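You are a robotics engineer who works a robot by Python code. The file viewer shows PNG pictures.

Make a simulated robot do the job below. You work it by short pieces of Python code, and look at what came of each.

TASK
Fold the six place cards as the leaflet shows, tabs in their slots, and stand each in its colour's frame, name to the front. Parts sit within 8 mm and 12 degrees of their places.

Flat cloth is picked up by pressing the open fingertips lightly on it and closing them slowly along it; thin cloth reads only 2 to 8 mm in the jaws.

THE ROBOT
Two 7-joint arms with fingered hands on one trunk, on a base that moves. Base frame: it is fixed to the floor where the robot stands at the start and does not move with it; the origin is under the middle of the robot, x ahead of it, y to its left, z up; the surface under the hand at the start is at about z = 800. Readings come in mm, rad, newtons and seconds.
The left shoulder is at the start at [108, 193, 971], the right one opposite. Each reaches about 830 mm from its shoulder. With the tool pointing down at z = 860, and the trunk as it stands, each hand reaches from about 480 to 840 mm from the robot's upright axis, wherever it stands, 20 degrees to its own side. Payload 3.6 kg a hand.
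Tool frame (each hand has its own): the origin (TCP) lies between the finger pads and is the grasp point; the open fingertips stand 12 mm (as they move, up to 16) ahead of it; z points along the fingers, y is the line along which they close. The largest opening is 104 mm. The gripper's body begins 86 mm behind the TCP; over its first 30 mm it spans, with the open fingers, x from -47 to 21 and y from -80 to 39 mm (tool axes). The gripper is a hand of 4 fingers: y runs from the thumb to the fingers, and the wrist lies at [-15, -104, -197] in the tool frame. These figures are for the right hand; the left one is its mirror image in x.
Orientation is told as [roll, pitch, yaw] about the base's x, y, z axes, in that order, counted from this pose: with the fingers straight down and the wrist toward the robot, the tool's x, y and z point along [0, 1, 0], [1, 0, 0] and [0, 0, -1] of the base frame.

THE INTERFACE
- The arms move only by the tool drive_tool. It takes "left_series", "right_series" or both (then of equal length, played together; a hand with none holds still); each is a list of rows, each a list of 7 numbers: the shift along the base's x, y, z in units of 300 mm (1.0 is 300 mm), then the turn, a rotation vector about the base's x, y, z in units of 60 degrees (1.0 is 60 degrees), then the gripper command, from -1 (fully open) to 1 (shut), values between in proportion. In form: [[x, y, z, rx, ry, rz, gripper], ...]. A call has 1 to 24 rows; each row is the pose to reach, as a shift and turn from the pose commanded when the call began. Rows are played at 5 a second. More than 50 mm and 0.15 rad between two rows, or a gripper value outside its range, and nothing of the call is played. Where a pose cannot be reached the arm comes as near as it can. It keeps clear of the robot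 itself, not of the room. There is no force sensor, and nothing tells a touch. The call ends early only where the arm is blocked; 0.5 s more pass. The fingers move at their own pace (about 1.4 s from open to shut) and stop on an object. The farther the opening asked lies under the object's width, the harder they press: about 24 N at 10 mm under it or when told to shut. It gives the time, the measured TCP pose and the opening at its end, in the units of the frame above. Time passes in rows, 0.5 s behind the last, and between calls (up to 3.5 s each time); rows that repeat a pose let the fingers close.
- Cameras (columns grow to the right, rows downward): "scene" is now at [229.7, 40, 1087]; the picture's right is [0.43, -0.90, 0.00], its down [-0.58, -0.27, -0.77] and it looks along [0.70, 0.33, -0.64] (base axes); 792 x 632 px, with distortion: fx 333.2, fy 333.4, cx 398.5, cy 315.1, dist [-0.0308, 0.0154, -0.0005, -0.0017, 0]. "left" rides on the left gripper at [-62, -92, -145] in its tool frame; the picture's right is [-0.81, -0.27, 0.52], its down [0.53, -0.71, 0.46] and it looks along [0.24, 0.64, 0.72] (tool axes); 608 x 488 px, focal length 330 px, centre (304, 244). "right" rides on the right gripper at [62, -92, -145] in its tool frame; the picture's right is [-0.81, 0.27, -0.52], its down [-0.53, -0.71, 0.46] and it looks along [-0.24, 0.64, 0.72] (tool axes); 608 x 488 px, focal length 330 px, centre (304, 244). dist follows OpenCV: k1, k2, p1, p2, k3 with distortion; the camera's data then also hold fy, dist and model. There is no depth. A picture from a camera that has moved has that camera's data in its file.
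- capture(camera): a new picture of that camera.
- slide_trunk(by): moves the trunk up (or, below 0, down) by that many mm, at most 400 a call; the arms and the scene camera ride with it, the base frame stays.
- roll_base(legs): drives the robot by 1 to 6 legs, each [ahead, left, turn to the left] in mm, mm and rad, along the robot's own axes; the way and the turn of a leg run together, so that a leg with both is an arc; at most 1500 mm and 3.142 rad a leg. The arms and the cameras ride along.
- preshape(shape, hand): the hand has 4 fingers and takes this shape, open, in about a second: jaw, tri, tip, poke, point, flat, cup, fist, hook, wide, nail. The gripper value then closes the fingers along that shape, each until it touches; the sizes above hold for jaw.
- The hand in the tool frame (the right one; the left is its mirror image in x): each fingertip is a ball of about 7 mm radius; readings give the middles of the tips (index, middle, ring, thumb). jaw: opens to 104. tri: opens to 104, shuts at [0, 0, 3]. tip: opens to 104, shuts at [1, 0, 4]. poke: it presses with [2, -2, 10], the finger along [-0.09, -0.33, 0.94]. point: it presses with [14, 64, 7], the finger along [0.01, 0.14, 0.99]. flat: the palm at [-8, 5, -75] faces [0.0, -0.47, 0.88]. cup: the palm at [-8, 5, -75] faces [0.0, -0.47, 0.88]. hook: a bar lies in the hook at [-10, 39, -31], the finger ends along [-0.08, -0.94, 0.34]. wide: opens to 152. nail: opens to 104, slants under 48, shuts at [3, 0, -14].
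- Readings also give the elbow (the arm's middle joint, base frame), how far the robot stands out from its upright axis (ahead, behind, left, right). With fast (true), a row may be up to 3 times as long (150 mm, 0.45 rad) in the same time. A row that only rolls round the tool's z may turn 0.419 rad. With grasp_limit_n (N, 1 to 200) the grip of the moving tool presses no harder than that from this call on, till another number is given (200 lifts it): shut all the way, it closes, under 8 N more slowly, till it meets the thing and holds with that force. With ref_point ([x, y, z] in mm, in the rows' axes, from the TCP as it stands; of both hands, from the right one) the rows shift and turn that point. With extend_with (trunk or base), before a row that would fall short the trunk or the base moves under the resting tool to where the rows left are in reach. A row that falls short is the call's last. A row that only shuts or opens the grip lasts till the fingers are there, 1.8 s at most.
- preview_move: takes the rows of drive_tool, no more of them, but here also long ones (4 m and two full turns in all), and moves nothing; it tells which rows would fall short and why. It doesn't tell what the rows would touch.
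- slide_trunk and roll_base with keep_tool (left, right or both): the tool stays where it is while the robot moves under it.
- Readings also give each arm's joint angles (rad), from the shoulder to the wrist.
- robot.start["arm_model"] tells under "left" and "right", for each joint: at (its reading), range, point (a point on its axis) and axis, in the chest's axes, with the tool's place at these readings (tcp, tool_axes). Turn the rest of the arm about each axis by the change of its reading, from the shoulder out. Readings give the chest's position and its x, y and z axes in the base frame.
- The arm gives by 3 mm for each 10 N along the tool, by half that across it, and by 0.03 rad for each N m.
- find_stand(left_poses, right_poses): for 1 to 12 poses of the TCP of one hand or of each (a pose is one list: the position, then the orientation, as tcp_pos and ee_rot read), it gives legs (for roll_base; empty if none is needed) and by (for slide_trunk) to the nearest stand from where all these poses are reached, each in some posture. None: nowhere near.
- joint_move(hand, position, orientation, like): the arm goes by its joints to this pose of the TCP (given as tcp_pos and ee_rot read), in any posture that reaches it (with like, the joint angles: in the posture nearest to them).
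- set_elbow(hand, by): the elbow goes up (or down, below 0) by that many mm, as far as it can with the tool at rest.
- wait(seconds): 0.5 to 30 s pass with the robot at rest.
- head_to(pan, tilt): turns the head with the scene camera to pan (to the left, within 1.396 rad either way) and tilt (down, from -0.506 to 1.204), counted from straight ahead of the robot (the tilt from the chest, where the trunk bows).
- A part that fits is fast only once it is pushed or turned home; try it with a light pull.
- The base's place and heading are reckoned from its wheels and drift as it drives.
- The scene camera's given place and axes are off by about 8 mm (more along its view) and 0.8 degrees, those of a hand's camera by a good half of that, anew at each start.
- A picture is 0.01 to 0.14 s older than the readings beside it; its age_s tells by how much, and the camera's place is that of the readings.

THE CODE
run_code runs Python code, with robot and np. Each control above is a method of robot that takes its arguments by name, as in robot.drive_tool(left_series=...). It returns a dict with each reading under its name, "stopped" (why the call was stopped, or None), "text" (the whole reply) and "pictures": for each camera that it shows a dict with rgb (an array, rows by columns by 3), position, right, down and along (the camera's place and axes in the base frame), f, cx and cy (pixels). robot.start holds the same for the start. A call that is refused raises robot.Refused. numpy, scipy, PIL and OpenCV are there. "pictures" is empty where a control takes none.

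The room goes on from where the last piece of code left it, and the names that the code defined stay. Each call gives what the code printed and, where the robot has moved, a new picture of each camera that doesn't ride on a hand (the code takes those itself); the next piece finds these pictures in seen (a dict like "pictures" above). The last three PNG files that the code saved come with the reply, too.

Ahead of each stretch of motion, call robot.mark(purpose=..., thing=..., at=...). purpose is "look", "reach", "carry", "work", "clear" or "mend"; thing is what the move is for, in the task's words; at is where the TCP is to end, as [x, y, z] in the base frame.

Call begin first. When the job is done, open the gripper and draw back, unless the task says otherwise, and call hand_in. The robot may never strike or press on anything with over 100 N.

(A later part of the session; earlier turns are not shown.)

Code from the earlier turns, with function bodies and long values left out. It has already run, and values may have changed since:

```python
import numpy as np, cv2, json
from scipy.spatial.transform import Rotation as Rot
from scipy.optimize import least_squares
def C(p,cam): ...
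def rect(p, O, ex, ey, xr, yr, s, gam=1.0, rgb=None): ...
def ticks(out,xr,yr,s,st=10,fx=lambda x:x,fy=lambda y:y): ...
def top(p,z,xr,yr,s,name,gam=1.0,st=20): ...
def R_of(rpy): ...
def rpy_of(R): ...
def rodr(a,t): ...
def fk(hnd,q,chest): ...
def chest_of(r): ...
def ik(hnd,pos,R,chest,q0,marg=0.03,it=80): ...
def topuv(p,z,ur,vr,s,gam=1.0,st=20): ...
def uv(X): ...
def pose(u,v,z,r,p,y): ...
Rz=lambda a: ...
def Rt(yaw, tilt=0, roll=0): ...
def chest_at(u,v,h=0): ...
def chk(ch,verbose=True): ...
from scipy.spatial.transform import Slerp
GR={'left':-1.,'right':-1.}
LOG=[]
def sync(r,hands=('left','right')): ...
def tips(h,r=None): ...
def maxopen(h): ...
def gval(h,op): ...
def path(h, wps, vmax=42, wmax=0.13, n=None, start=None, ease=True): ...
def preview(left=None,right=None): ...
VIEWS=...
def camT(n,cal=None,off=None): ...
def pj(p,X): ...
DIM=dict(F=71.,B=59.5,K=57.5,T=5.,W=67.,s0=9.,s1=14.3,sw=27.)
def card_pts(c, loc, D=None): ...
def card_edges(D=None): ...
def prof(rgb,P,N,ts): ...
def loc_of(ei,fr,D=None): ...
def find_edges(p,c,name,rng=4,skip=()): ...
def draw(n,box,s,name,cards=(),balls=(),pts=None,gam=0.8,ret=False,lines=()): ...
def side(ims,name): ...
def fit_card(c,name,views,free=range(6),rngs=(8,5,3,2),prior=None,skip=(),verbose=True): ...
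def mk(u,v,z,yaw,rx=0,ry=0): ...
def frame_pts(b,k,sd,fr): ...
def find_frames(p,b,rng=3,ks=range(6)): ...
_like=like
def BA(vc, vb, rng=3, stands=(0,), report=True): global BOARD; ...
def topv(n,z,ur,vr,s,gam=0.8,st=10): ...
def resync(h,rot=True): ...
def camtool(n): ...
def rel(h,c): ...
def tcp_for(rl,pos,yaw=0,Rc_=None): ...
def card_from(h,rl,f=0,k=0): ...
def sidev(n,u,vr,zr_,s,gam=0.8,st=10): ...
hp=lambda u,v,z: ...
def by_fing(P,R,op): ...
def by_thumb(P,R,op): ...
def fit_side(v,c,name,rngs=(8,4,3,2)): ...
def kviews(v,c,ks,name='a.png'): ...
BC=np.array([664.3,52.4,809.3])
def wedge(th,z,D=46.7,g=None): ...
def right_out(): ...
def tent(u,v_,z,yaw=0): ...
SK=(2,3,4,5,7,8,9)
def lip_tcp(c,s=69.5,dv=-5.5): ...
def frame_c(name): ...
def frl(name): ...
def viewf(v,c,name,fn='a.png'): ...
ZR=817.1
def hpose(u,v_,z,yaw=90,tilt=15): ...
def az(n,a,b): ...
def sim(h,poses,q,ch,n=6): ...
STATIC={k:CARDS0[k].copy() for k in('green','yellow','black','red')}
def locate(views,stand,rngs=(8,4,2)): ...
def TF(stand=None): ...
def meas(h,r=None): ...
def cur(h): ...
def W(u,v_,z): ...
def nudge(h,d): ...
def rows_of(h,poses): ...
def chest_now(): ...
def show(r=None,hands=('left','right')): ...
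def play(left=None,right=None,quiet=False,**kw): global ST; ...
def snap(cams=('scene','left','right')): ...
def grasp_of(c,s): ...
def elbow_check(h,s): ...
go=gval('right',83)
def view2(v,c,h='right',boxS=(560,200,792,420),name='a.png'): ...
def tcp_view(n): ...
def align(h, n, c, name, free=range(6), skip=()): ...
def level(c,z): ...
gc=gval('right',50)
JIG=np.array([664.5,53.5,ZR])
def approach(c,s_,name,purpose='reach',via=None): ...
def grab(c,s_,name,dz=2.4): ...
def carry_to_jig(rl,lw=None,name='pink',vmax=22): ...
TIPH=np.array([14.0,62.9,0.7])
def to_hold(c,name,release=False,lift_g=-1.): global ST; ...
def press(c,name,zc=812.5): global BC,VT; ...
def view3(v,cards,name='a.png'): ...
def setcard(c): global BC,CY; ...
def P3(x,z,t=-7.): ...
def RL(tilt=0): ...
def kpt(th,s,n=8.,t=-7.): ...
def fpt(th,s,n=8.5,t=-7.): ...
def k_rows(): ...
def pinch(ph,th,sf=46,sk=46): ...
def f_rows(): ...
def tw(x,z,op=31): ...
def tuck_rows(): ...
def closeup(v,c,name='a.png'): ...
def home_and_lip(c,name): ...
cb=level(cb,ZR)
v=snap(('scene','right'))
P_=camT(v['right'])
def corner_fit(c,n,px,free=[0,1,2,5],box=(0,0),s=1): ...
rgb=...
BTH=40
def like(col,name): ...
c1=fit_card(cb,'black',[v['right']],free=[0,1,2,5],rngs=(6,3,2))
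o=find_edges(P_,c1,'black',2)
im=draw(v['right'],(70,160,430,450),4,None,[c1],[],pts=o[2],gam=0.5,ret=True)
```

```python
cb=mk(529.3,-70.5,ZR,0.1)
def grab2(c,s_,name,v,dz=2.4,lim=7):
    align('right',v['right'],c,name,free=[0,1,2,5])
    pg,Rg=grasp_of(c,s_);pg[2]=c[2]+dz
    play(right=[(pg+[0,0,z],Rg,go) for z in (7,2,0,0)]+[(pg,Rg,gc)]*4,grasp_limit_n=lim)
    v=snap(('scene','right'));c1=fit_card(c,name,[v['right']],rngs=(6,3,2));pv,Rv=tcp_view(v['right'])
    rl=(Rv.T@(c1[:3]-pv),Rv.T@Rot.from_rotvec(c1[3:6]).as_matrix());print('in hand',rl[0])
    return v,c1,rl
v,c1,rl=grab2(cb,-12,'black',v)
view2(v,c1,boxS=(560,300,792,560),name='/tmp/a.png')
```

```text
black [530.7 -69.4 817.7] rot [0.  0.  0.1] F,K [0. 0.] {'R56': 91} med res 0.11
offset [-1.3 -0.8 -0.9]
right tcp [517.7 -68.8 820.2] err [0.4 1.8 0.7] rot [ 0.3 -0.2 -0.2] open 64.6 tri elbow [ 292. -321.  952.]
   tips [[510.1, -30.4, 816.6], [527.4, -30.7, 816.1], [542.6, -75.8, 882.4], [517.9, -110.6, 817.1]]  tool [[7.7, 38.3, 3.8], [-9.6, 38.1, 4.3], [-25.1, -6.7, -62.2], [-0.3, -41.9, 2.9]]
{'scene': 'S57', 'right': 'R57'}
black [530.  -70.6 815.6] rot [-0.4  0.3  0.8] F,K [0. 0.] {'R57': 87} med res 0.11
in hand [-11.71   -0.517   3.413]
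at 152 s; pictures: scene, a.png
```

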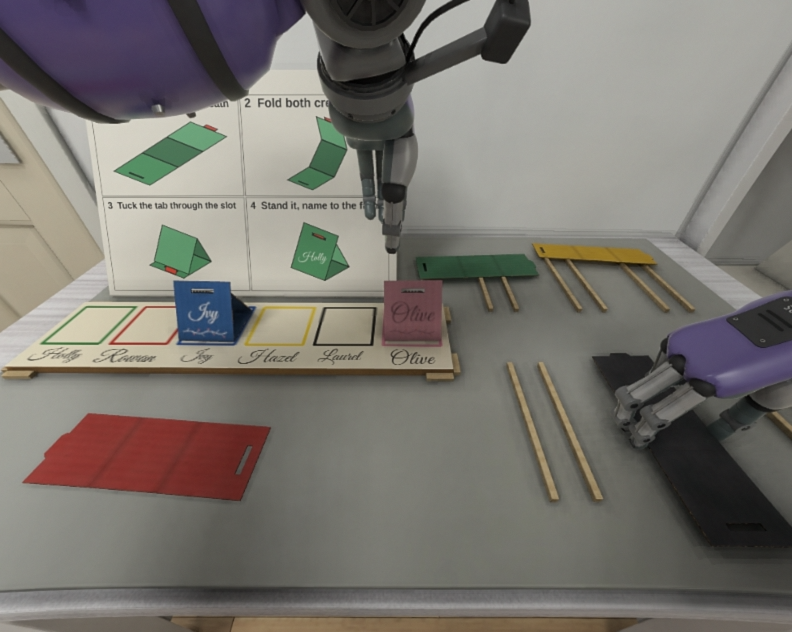

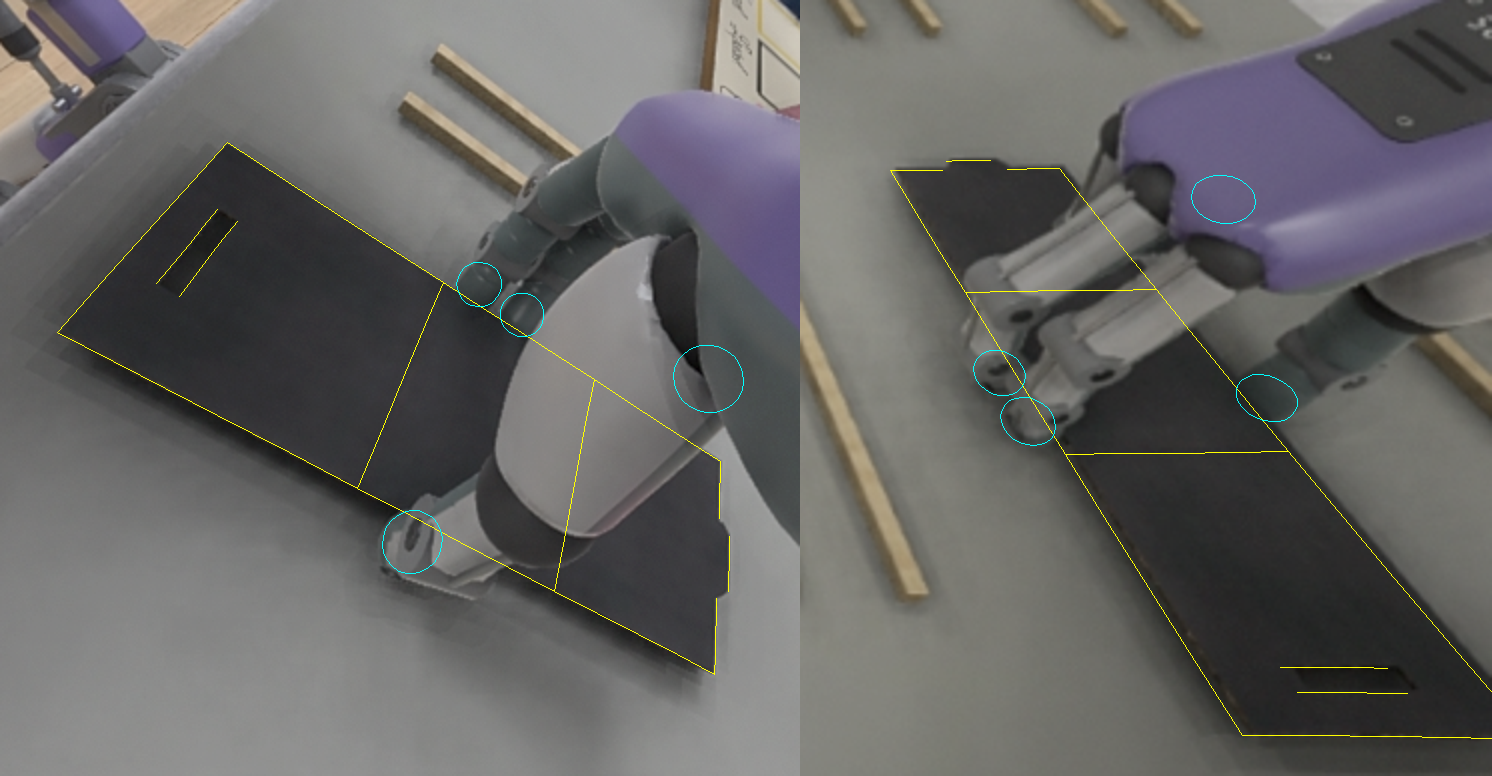

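```python
def move_to_jig(rl,name,lw=None,lift=15,vmax=24,wmax=0.11,via=None):
    pt,Rj=tcp_for(rl,JIG);g=GR['right'];p0,R0c=cur('right');mid=Slerp([0,1],Rot.from_matrix([R0c,Rj]))
    robot.mark(purpose='carry',thing=name+' place card',at=W(*pt))
    a=(p0+[0,0,9],R0c,g);up=np.array([0,0,1.])
    wp=via or [(p0+(pt-p0)*0.06+up*(lift-1),mid(.04).as_matrix(),g),((p0+pt)/2+up*lift,mid(.5).as_matrix(),g)]
    s=[(p0+[0,0,3],R0c,g),a]+path('right',wp+[(p0+(pt-p0)*0.95+up*(lift-2),mid(.97).as_matrix(),g),(pt+up*8,Rj,g)],vmax=vmax,wmax=wmax,start=a)+[(pt+up*3,Rj,g),(pt+up*0.3,Rj,g)]
    elbow_check('right',s)
    l=path('left',lw,n=len(s)) if lw else None
    play(right=s,left=l)
    v=snap(('scene','right'))
    c1=fit_card(mk(*JIG,0),name,list(v.values()),free=range(6),rngs=(8,5,3,2));pv,Rv=tcp_view(v['right']);print('in hand',Rv.T@(c1[:3]-pv))
    return v,c1
STATIC.pop('black',None)
v,c1=move_to_jig(rl,'black')
view2(v,c1,boxS=(420,220,680,460),name='/tmp/a.png')
```

```text
right rows 13 ik err 0.1 elbow to rack 97 [ 351. -298.  934.] min z 915 wrist to rack 210
right tcp [653.8  55.5 822.5] err [1.1 1.4 1.8] rot [ 0.  -0.1  0. ] open 64.6 tri elbow [ 452. -223.  919.]
   tips [[645.8, 93.0, 819.4], [664.2, 93.5, 818.7], [678.6, 51.3, 888.6], [654.3, 14.2, 819.3]]  tool [[8.7, 37.3, 3.4], [-9.6, 38.1, 4.3], [-25.6, -3.2, -65.8], [-1.1, -41.4, 2.8]]
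{'scene': 'S58', 'right': 'R58'}
black [663.7  53.9 819.3] rot [-0.4 -0.1  0.4] F,K [0. 0.] {'S58': 76, 'R58': 79} med res 0.16
in hand [-12.418  -1.148   2.937]
at 155 s; pictures: scene, a.png
```

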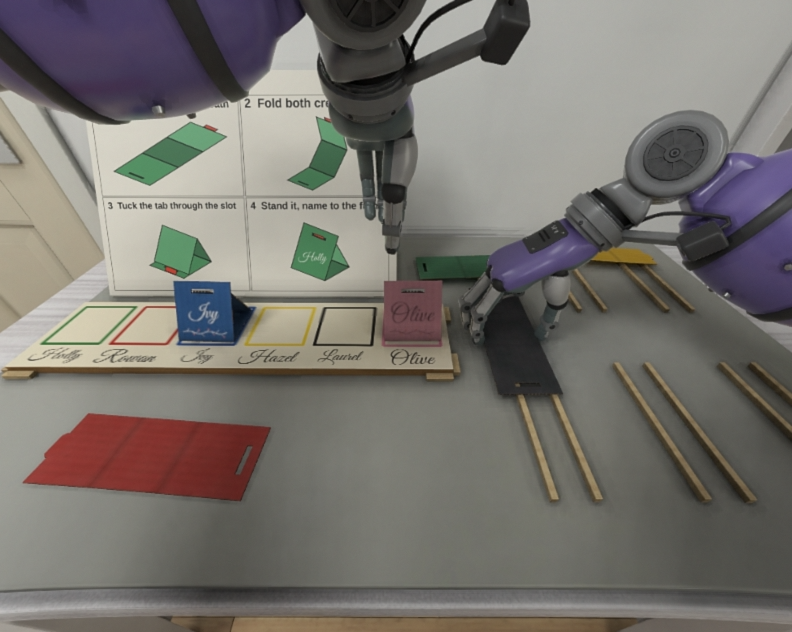

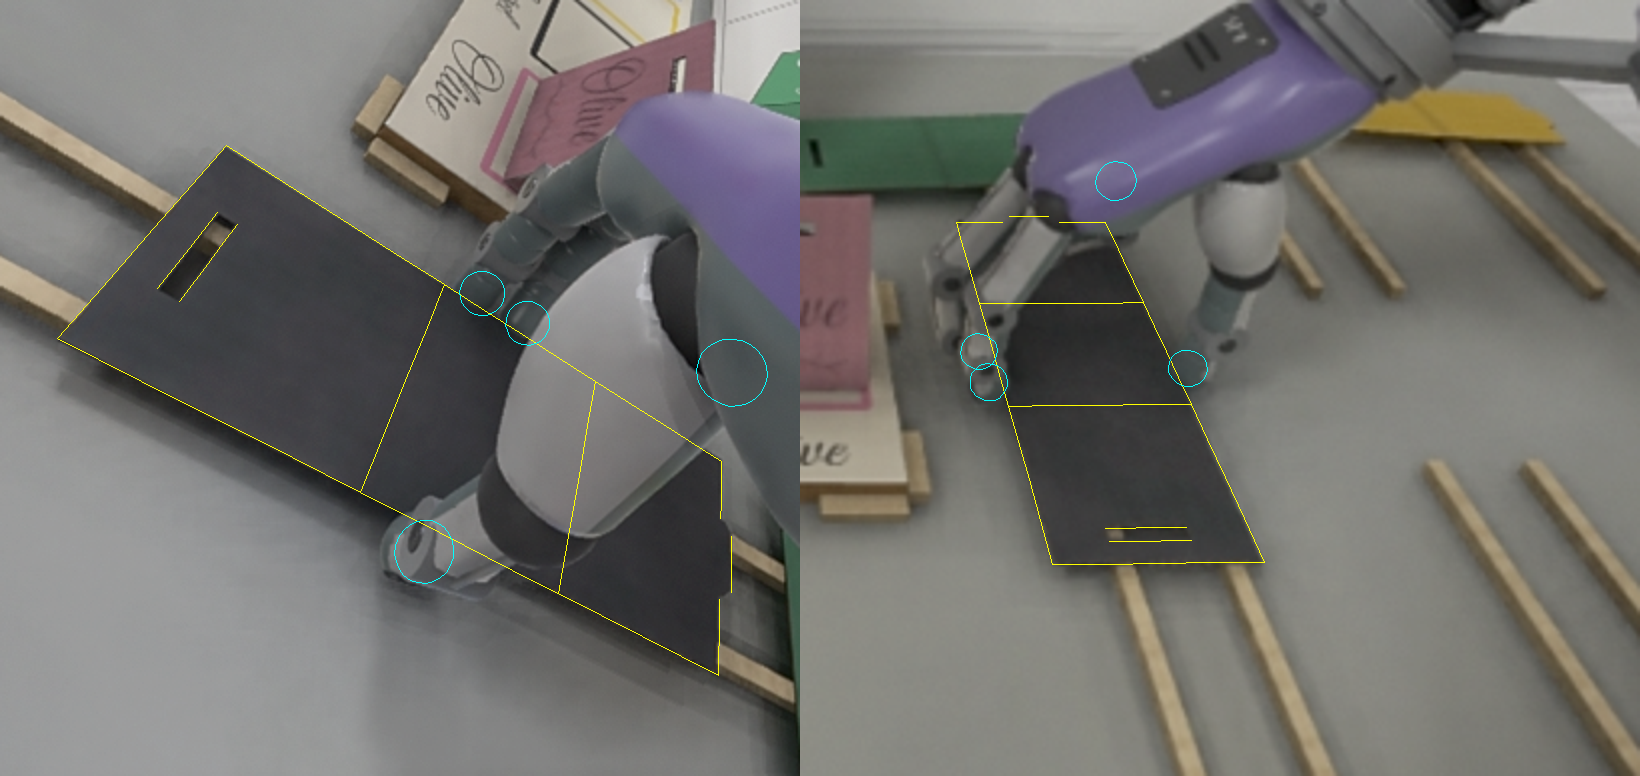

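```python
def set_down(c1):
    p,R=cur('right');g=GR['right'];d=np.r_[np.clip(JIG[:2]-c1[:2],-4,4),ZR-c1[2]]
    play(right=[(p+d,R,g),(p+d,R,g),(p+d,R,go),(p+d,R,go)],quiet=True)
set_down(c1)
c=to_hold(mk(*JIG,0),'black')
v=snap(('scene','right'));view2(v,c,boxS=(420,220,680,460),name='/tmp/a.png')
```

```text
right rows 5 ik err 0.0 elbow to rack 141 [ 430. -244.  916.] min z 916 wrist to rack 210
{'scene': 'S59', 'right': 'R59'}
black [662.9  55.9 817.1] rot [0.  0.  0.3] F,K [0. 0.] {'S59': 110, 'R59': 87} med res 0.73
right tcp [680.  -21.5 852.3] err [1.5 1.9 1.9] rot [-0.1 -0.2 -0.2] open 0.4 point elbow [ 432. -243.  915.]
   tips [[666.2, 40.3, 868.9], [688.5, -42.8, 900.7], [704.5, -45.7, 907.6], [662.0, 3.6, 886.7]]  tool [[13.9, 63.9, -0.2], [-8.8, -8.1, -52.2], [-24.8, -9.1, -59.5], [17.9, 33.1, -26.9]]
{'scene': 'S60', 'right': 'R60'}
at 160 s; pictures: scene, a.png
```

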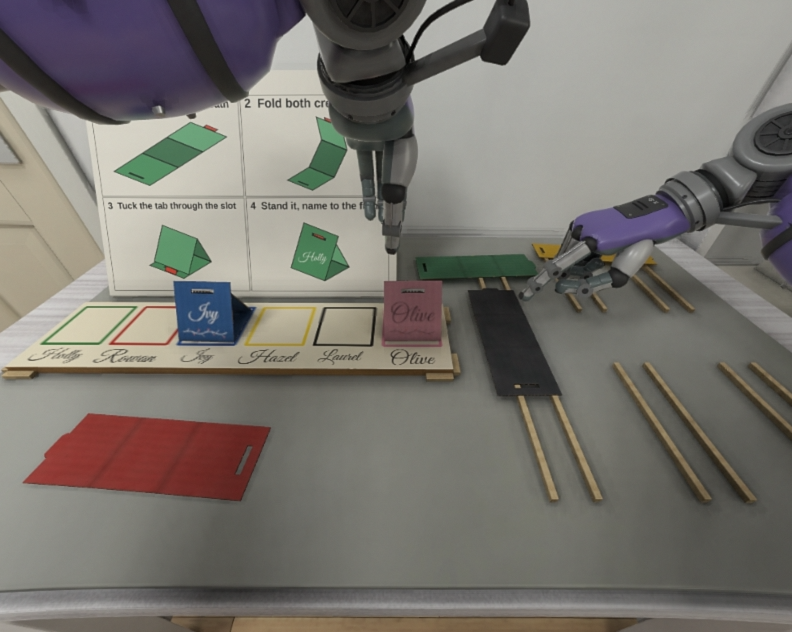

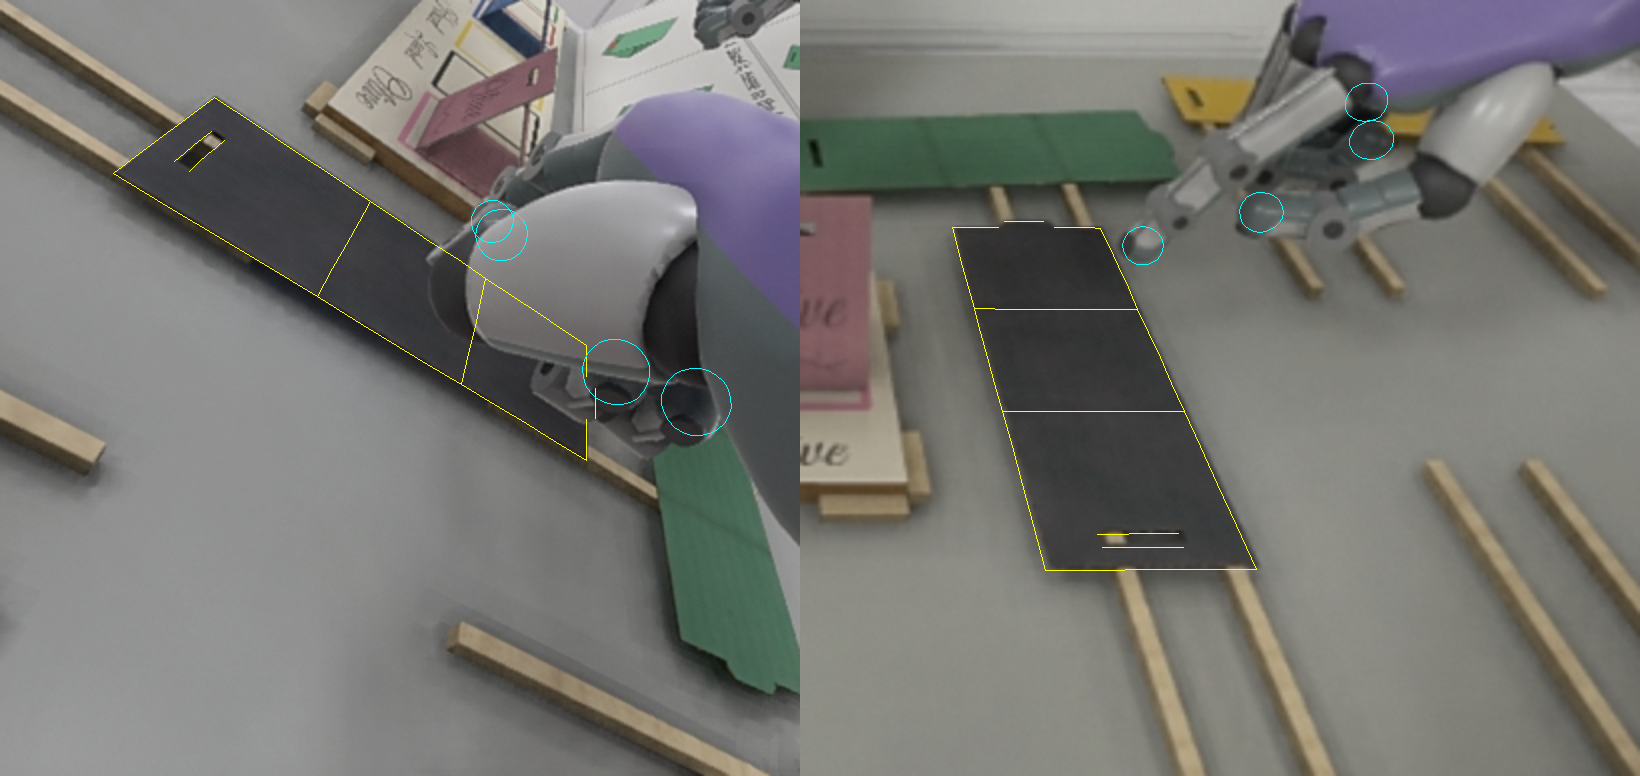

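```python
cs=fit_card(c,'black',[v['scene']],free=[0,1,5],rngs=(4,3,2));cr=fit_card(c,'black',[v['right']],free=[0,1,2,5],rngs=(4,3,2))
print(tcp_view(v['right'])[0],cur('right')[0],meas('right')[0], TIPH)
c=cs;setcard(c)
v,c=press(c,'black',zc=811.5)
view3(v,[c],'/tmp/a.png')
```

```text
black [663.4  54.9 817.1] rot [0.  0.  0.7] F,K [0. 0.] {'S60': 110} med res 0.20
black [663.1  56.1 817.8] rot [0.  0.  0.4] F,K [0. 0.] {'R60': 90} med res 0.11
[679.271 -21.275 852.393] [678.5   -23.438 850.396] [679.988 -21.492 852.3  ] [14.  62.9  0.7]
left tcp [728.8  49.1 854.9] err [-1.2 -0.1  0.2] rot [-0.2  0.2 -0.3] open 54.6 jaw elbow [ 524.  335. 1044.]
   tips [[762.8, 42.9, 850.2], [763.4, 59.3, 851.8], [763.6, 76.9, 854.4], [692.4, 49.1, 851.6]]  tool [[-6.0, 34.1, 4.6], [10.4, 34.6, 3.0], [28.0, 34.7, 0.3], [-0.1, -36.4, 3.4]]
right tcp [676.5 -32.  799.5] err [-0.9  0.3  3.6] rot [ 0.4 -0.2 -0.2] open 0.4 point elbow [ 419. -249.  894.]
   tips [[662.8, 29.6, 816.6], [685.4, -54.8, 852.4], [701.2, -58.3, 857.8], [658.3, -9.1, 833.7]]  tool [[13.9, 63.9, -0.2], [-9.1, -8.0, -57.0], [-25.0, -9.8, -63.1], [18.2, 31.1, -27.0]]
{'scene': 'S61', 'left': 'L61', 'right': 'R61'}
black [662.9  55.4 809.5] rot [0.  0.  0.7] F,K [15.9 20.8] {'S61': 96, 'L61': 37, 'R61': 66} med res 0.35
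at 163 s; pictures: scene, a.png
```

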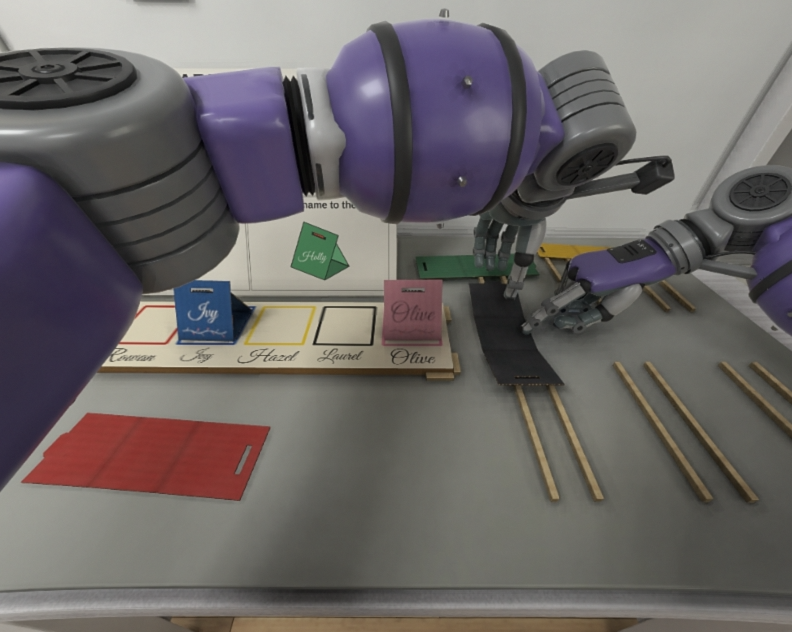

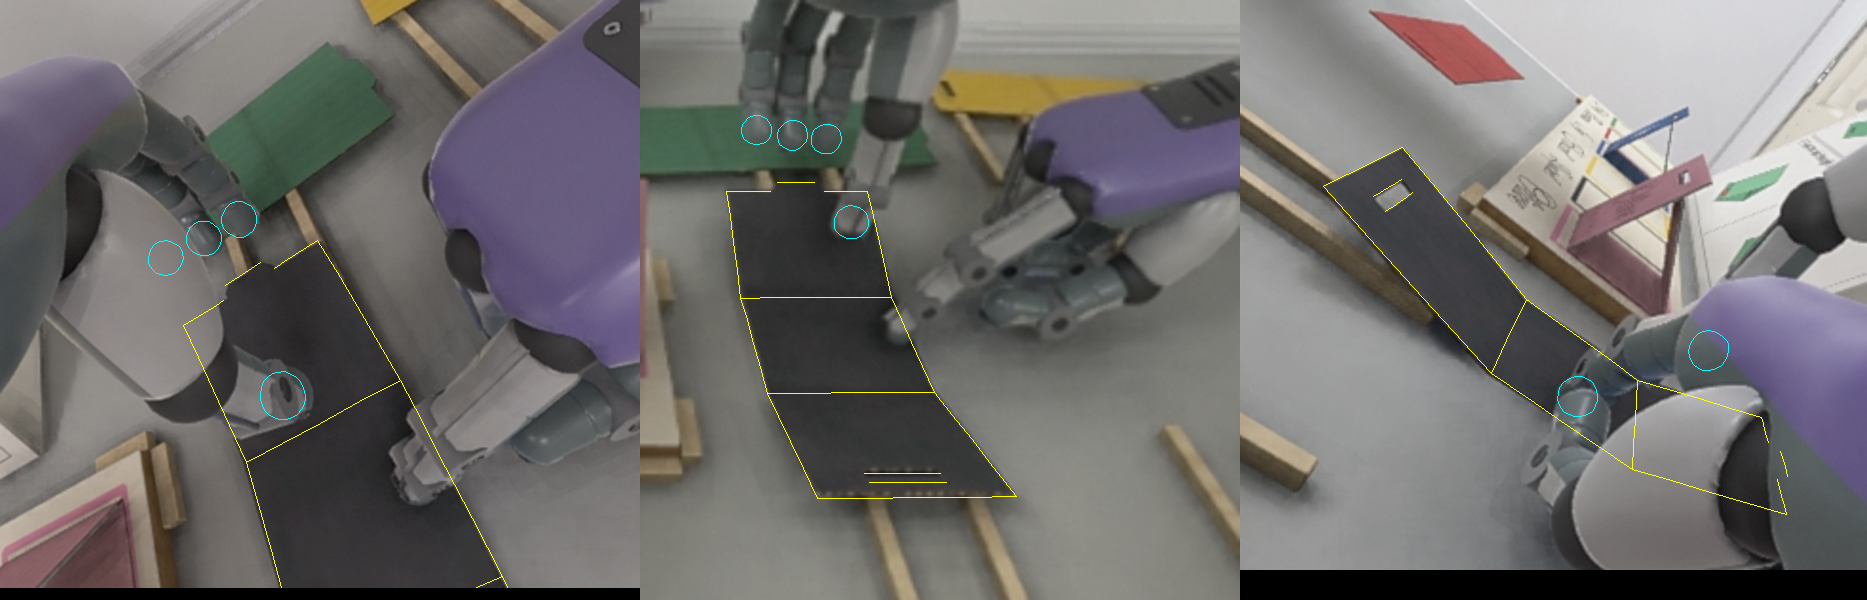

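```python
setcard(c);s=k_rows()
robot.mark(purpose='work',thing='black place card',at=W(*s[-1][0]))
elbow_check('left',s);play(left=s)
v=snap();c[7]=np.radians(62)
c=fit_card(c,'black',list(v.values()),free=[0,1,2,5,6,7],rngs=(10,6,3,2))
view3(v,[c],'/tmp/a.png')
```

```text
left rows 23 ik err 0.3 elbow to rack 720 [ 526.  335. 1041.] min z 1033 wrist to rack 447
left tcp [662.2  48.3 889.8] err [ 2.4 -0.1  0.5] rot [-0.2 -0.1 -0.2] open 56.2 jaw elbow [ 514.  352. 1081.]
   tips [[696.8, 42.2, 890.3], [696.8, 59.0, 891.7], [698.1, 76.4, 894.2], [626.6, 47.9, 881.3]]  tool [[-6.4, 34.3, 4.4], [10.4, 34.6, 3.0], [27.8, 36.4, 0.7], [-0.1, -36.4, 3.4]]
{'scene': 'S62', 'left': 'L62', 'right': 'R62'}
black [663.   54.9 809.4] rot [0.  0.  1.1] F,K [16.  60.1] {'S62': 100, 'L62': 43, 'R62': 58} med res 0.24
at 168 s; pictures: scene, a.png
```

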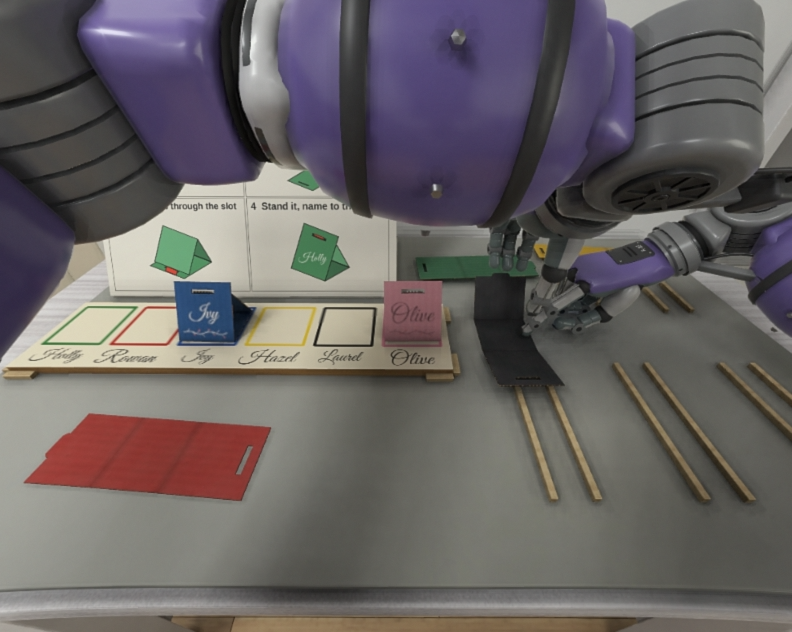

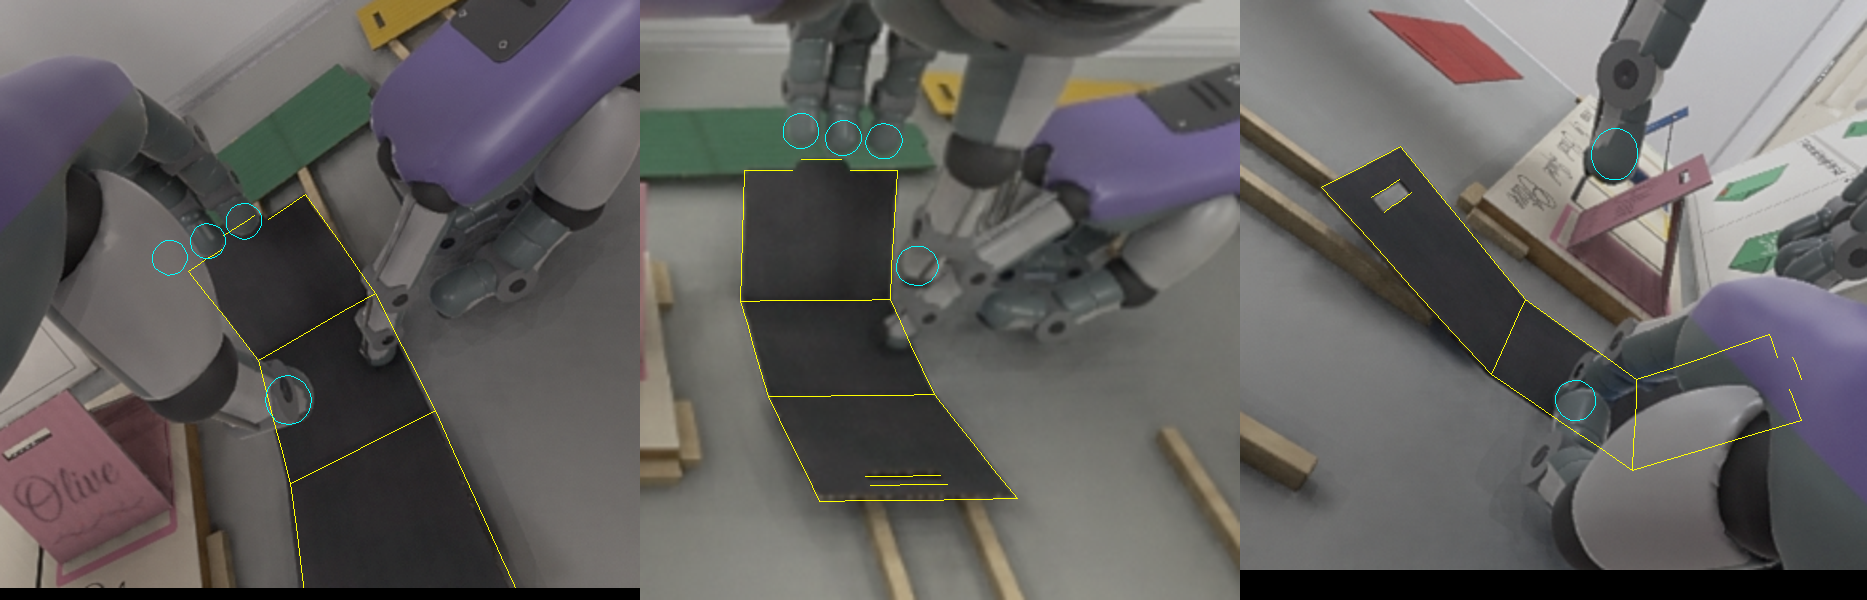

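```python
setcard(c);sa,sb=f_rows()
robot.mark(purpose='work',thing='black place card',at=W(*sb[-1][0]))
print([ (s_[0]-BC).round(1).tolist()+[round((1-s_[2])*52)] for s_ in sb])
elbow_check('left',sa+sb);play(left=sa)
v=snap();c[6]=np.radians(85)
c=fit_card(c,'black',list(v.values()),free=[0,1,2,5,6,7],rngs=(10,6,3,2))
view3(v,[c],'/tmp/a.png')
```

```text
[[19.9, -6.6, 65.3, 104], [20.7, -6.6, 58.7, 104], [21.1, -6.6, 52.0, 104], [16.1, -6.7, 49.7, 90], [12.0, -6.8, 51.0, 78], [8.6, -6.8, 51.5, 68], [5.0, -6.9, 50.9, 58], [2.1, -7.0, 51.0, 49], [-0.4, -7.0, 50.0, 39], [-1.9, -7.0, 49.5, 31], [-3.1, -7.1, 48.0, 27]]
left rows 29 ik err 0.2 elbow to rack 714 [ 517.  329. 1068.] min z 1061 wrist to rack 443
left tcp [681.9  47.4 880. ] err [-0.3 -0.8  0.5] rot [-0.1  0.1 -0.2] open 94.9 jaw elbow [ 523.  349. 1058.]
   tips [[737.6, 42.7, 888.3], [741.1, 60.5, 888.1], [738.1, 76.2, 891.8], [616.9, 45.4, 866.9]]  tool [[-5.6, 56.2, 3.4], [12.1, 59.8, 4.3], [27.9, 57.9, 0.1], [-1.0, -66.3, -0.6]]
{'scene': 'S63', 'left': 'L63', 'right': 'R63'}
black [663.1  54.8 809. ] rot [0.  0.  0.7] F,K [92.1 60.2] {'S63': 89, 'L63': 59, 'R63': 12} med res 0.39
at 173 s; pictures: scene, a.png
```

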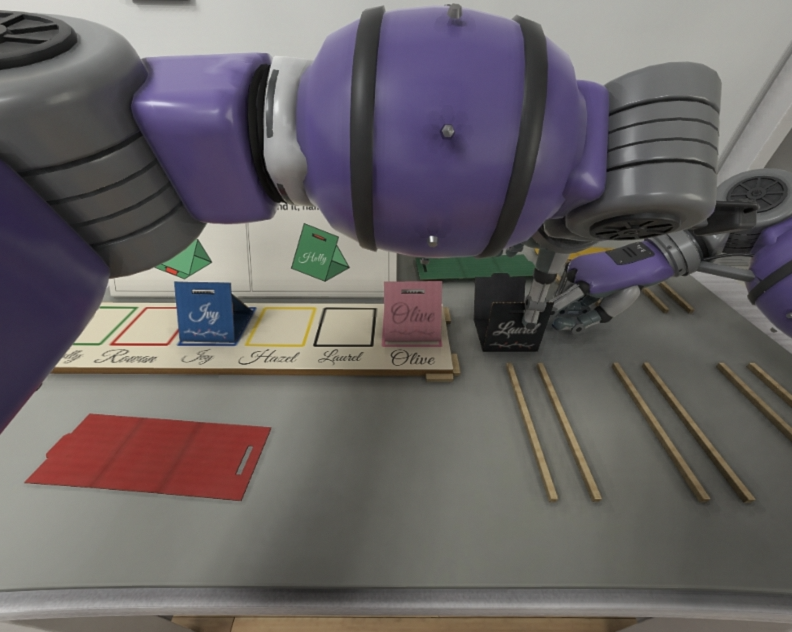

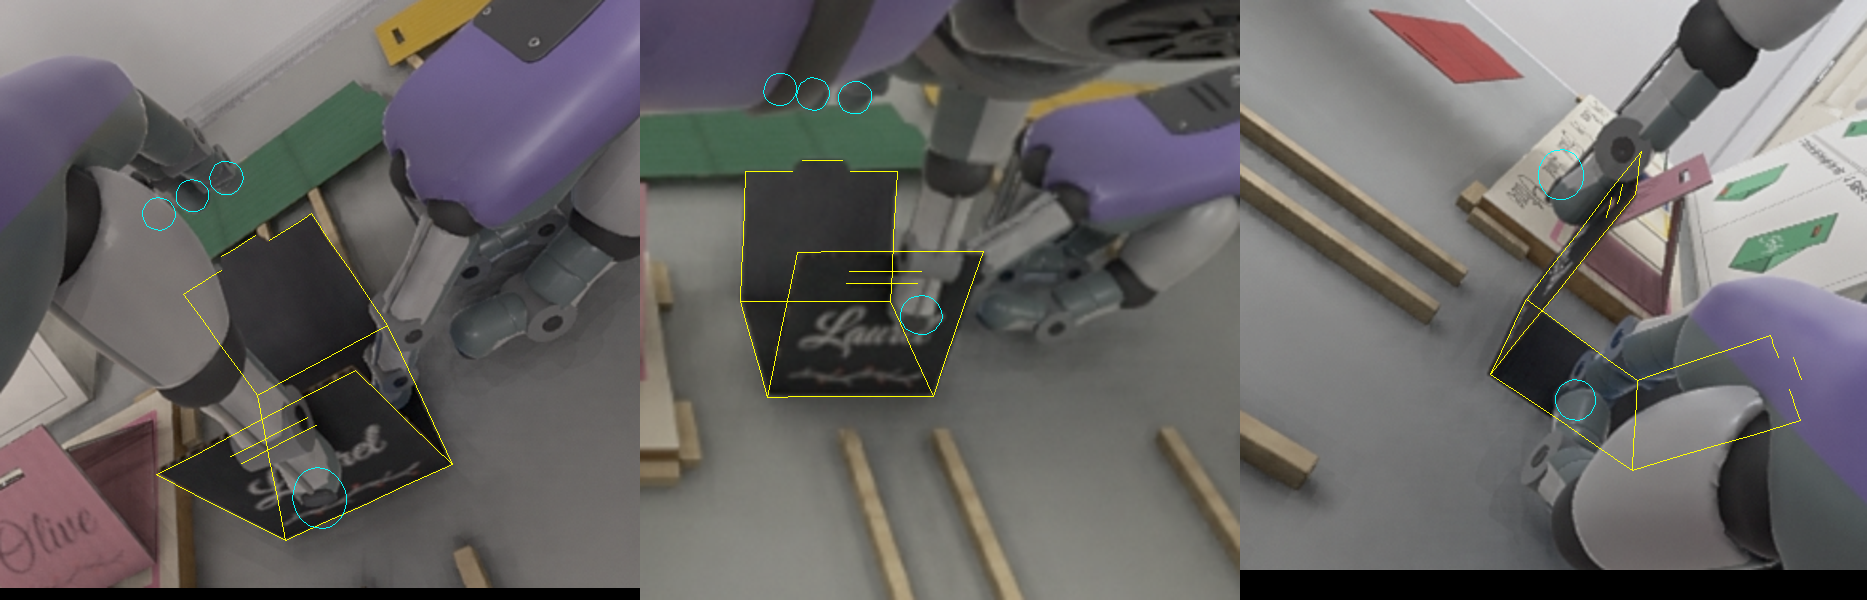

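```python
play(left=sb+[tw(-2,47,24)]+[tw(-1,46,22)]*4,grasp_limit_n=6)
v=snap();c[6]=np.radians(110);c[7]=np.radians(122)
c=fit_card(c,'black',list(v.values()),free=[0,1,5,6],rngs=(10,6,3,2),skip=SK)
view3(v,[c],'/tmp/a.png')
```

```text
left tcp [662.   46.4 856.9] err [-0.1 -1.5  0.7] rot [ 0.1 -0.1 -0.3] open 34.4 jaw elbow [ 526.  346. 1043.]
   tips [[690.1, 41.2, 853.6], [686.3, 58.2, 852.6], [685.3, 72.8, 856.2], [644.6, 45.7, 855.1]]  tool [[-5.6, 28.0, 3.3], [11.5, 24.4, 4.3], [26.1, 23.6, 0.8], [-0.4, -17.4, 1.8]]
{'scene': 'S64', 'left': 'L64', 'right': 'R64'}
black [663.6  54.7 809. ] rot [0.  0.  0.3] F,K [117.9 122. ] {'S64': 34, 'L64': 24, 'R64': 38} med res 0.31
at 177 s; pictures: scene, a.png
```

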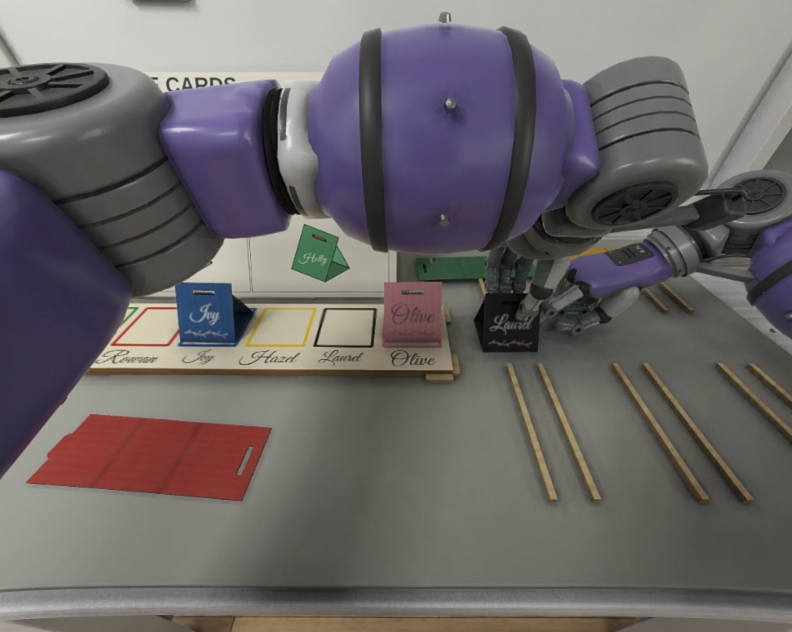

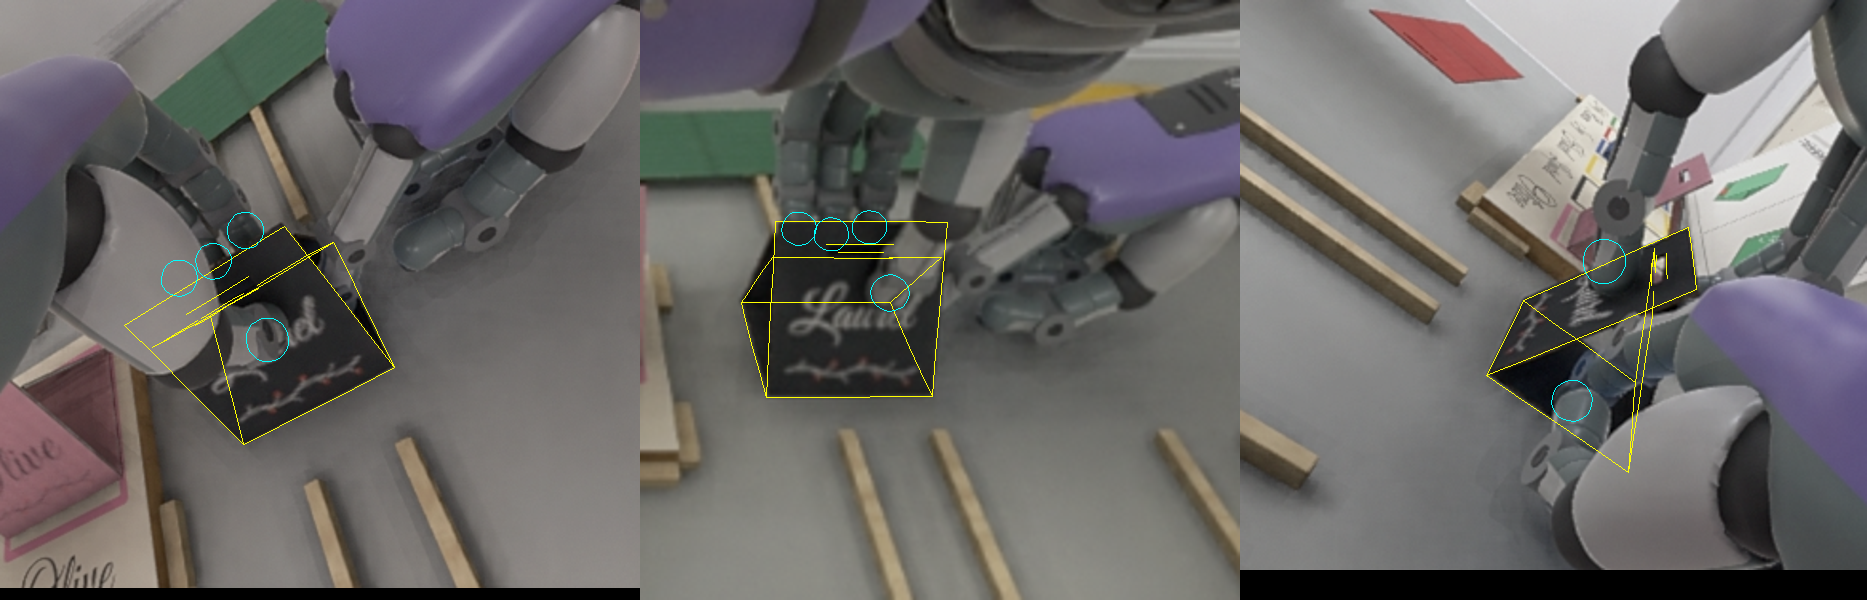

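```python
v=snap();P_=VIEWS[v['left']]['p'];print([k for k in P_.keys()])
c=fit_card(c,'black',list(v.values()),free=[0,1,5,6],rngs=(6,3,2),skip=SK)
GAM=0.5;closeup(v,c,'/tmp/a.png')
```

```text
{'scene': 'S65', 'left': 'L65', 'right': 'R65'}
['position', 'right', 'down', 'along', 'f', 'cx', 'cy', 'age_s', 'rgb']
black [664.   54.8 809. ] rot [0.  0.  0.3] F,K [117.6 122. ] {'S65': 34, 'L65': 23, 'R65': 34} med res 0.44
at 177 s; pictures: a.png
```

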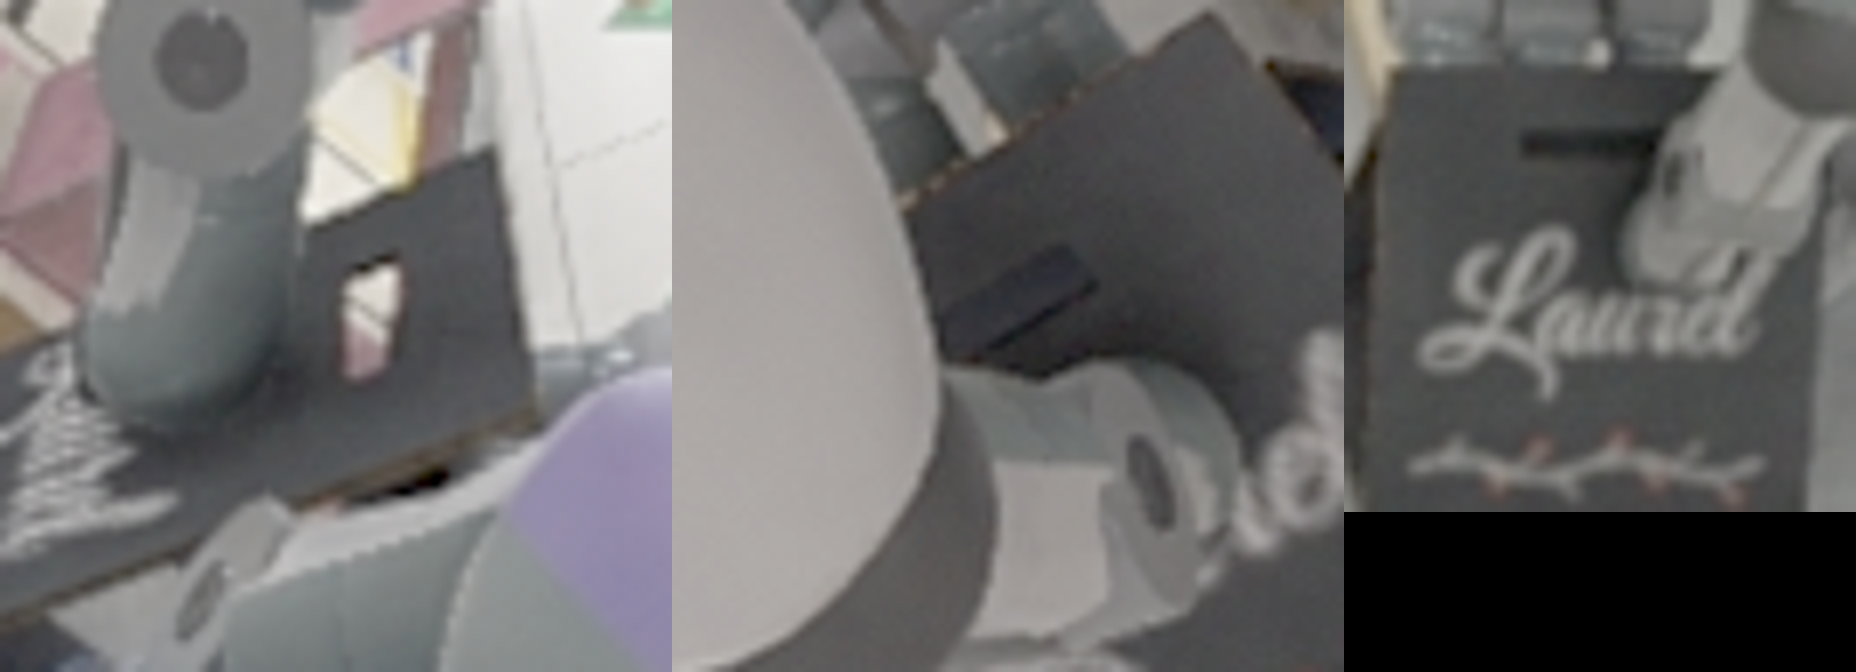

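```python
import re
print(len(LOG));print(LOG[-1][:1500])
```

```text
68
time_s: 176.4
left_tcp_pos: [648.9, 139.4, 856.9]
left_ee_rot: [0.002, -0.001, 0.157]
left_opening: 34.4
left_shape: jaw
left_fingertips: [[-5.6, 28.0, 3.3], [11.5, 24.4, 4.3], [26.1, 23.6, 0.8], [-0.4, -17.4, 1.8]]
left_joint angles: [2.484, 0.019, -1.559, 1.58, 1.148, -1.587, 1.567]
left_elbow: [471.1, 416.8, 1042.5]
right_tcp_pos: [674.7, 63.5, 799.3]
right_ee_rot: [-0.003, -0.269, 1.712]
right_opening: 0.0
right_shape: point
right_fingertips: [[13.9, 62.4, 0.3], [-9.1, -8.0, -57.0], [-25.0, -9.8, -63.1], [18.2, 31.1, -27.0]]
right_joint angles: [1.794, 0.916, -0.859, 1.386, 2.079, -1.48, -1.166]
right_elbow: [452.3, -188.7, 899.6]
left joints allow a turn about the tool's z of: [2.443, -1.047]
trunk travel left (down, up): [-199.0, 338.0]
robot x, y, heading: [88.3, 193.4, 0.148]
stands out: [624.0, 297.0, 260.0, 500.0]
chest position: [179.3, 204.6, 985.8]
chest axes: [[0.765, 0.1117, -0.6343], [-0.1445, 0.9895, 0.0], [0.6277, 0.0917, 0.7731]]
head pan, tilt: [0.002, 0.691]
at 177 s; pictures: none, as the robot has not moved
```

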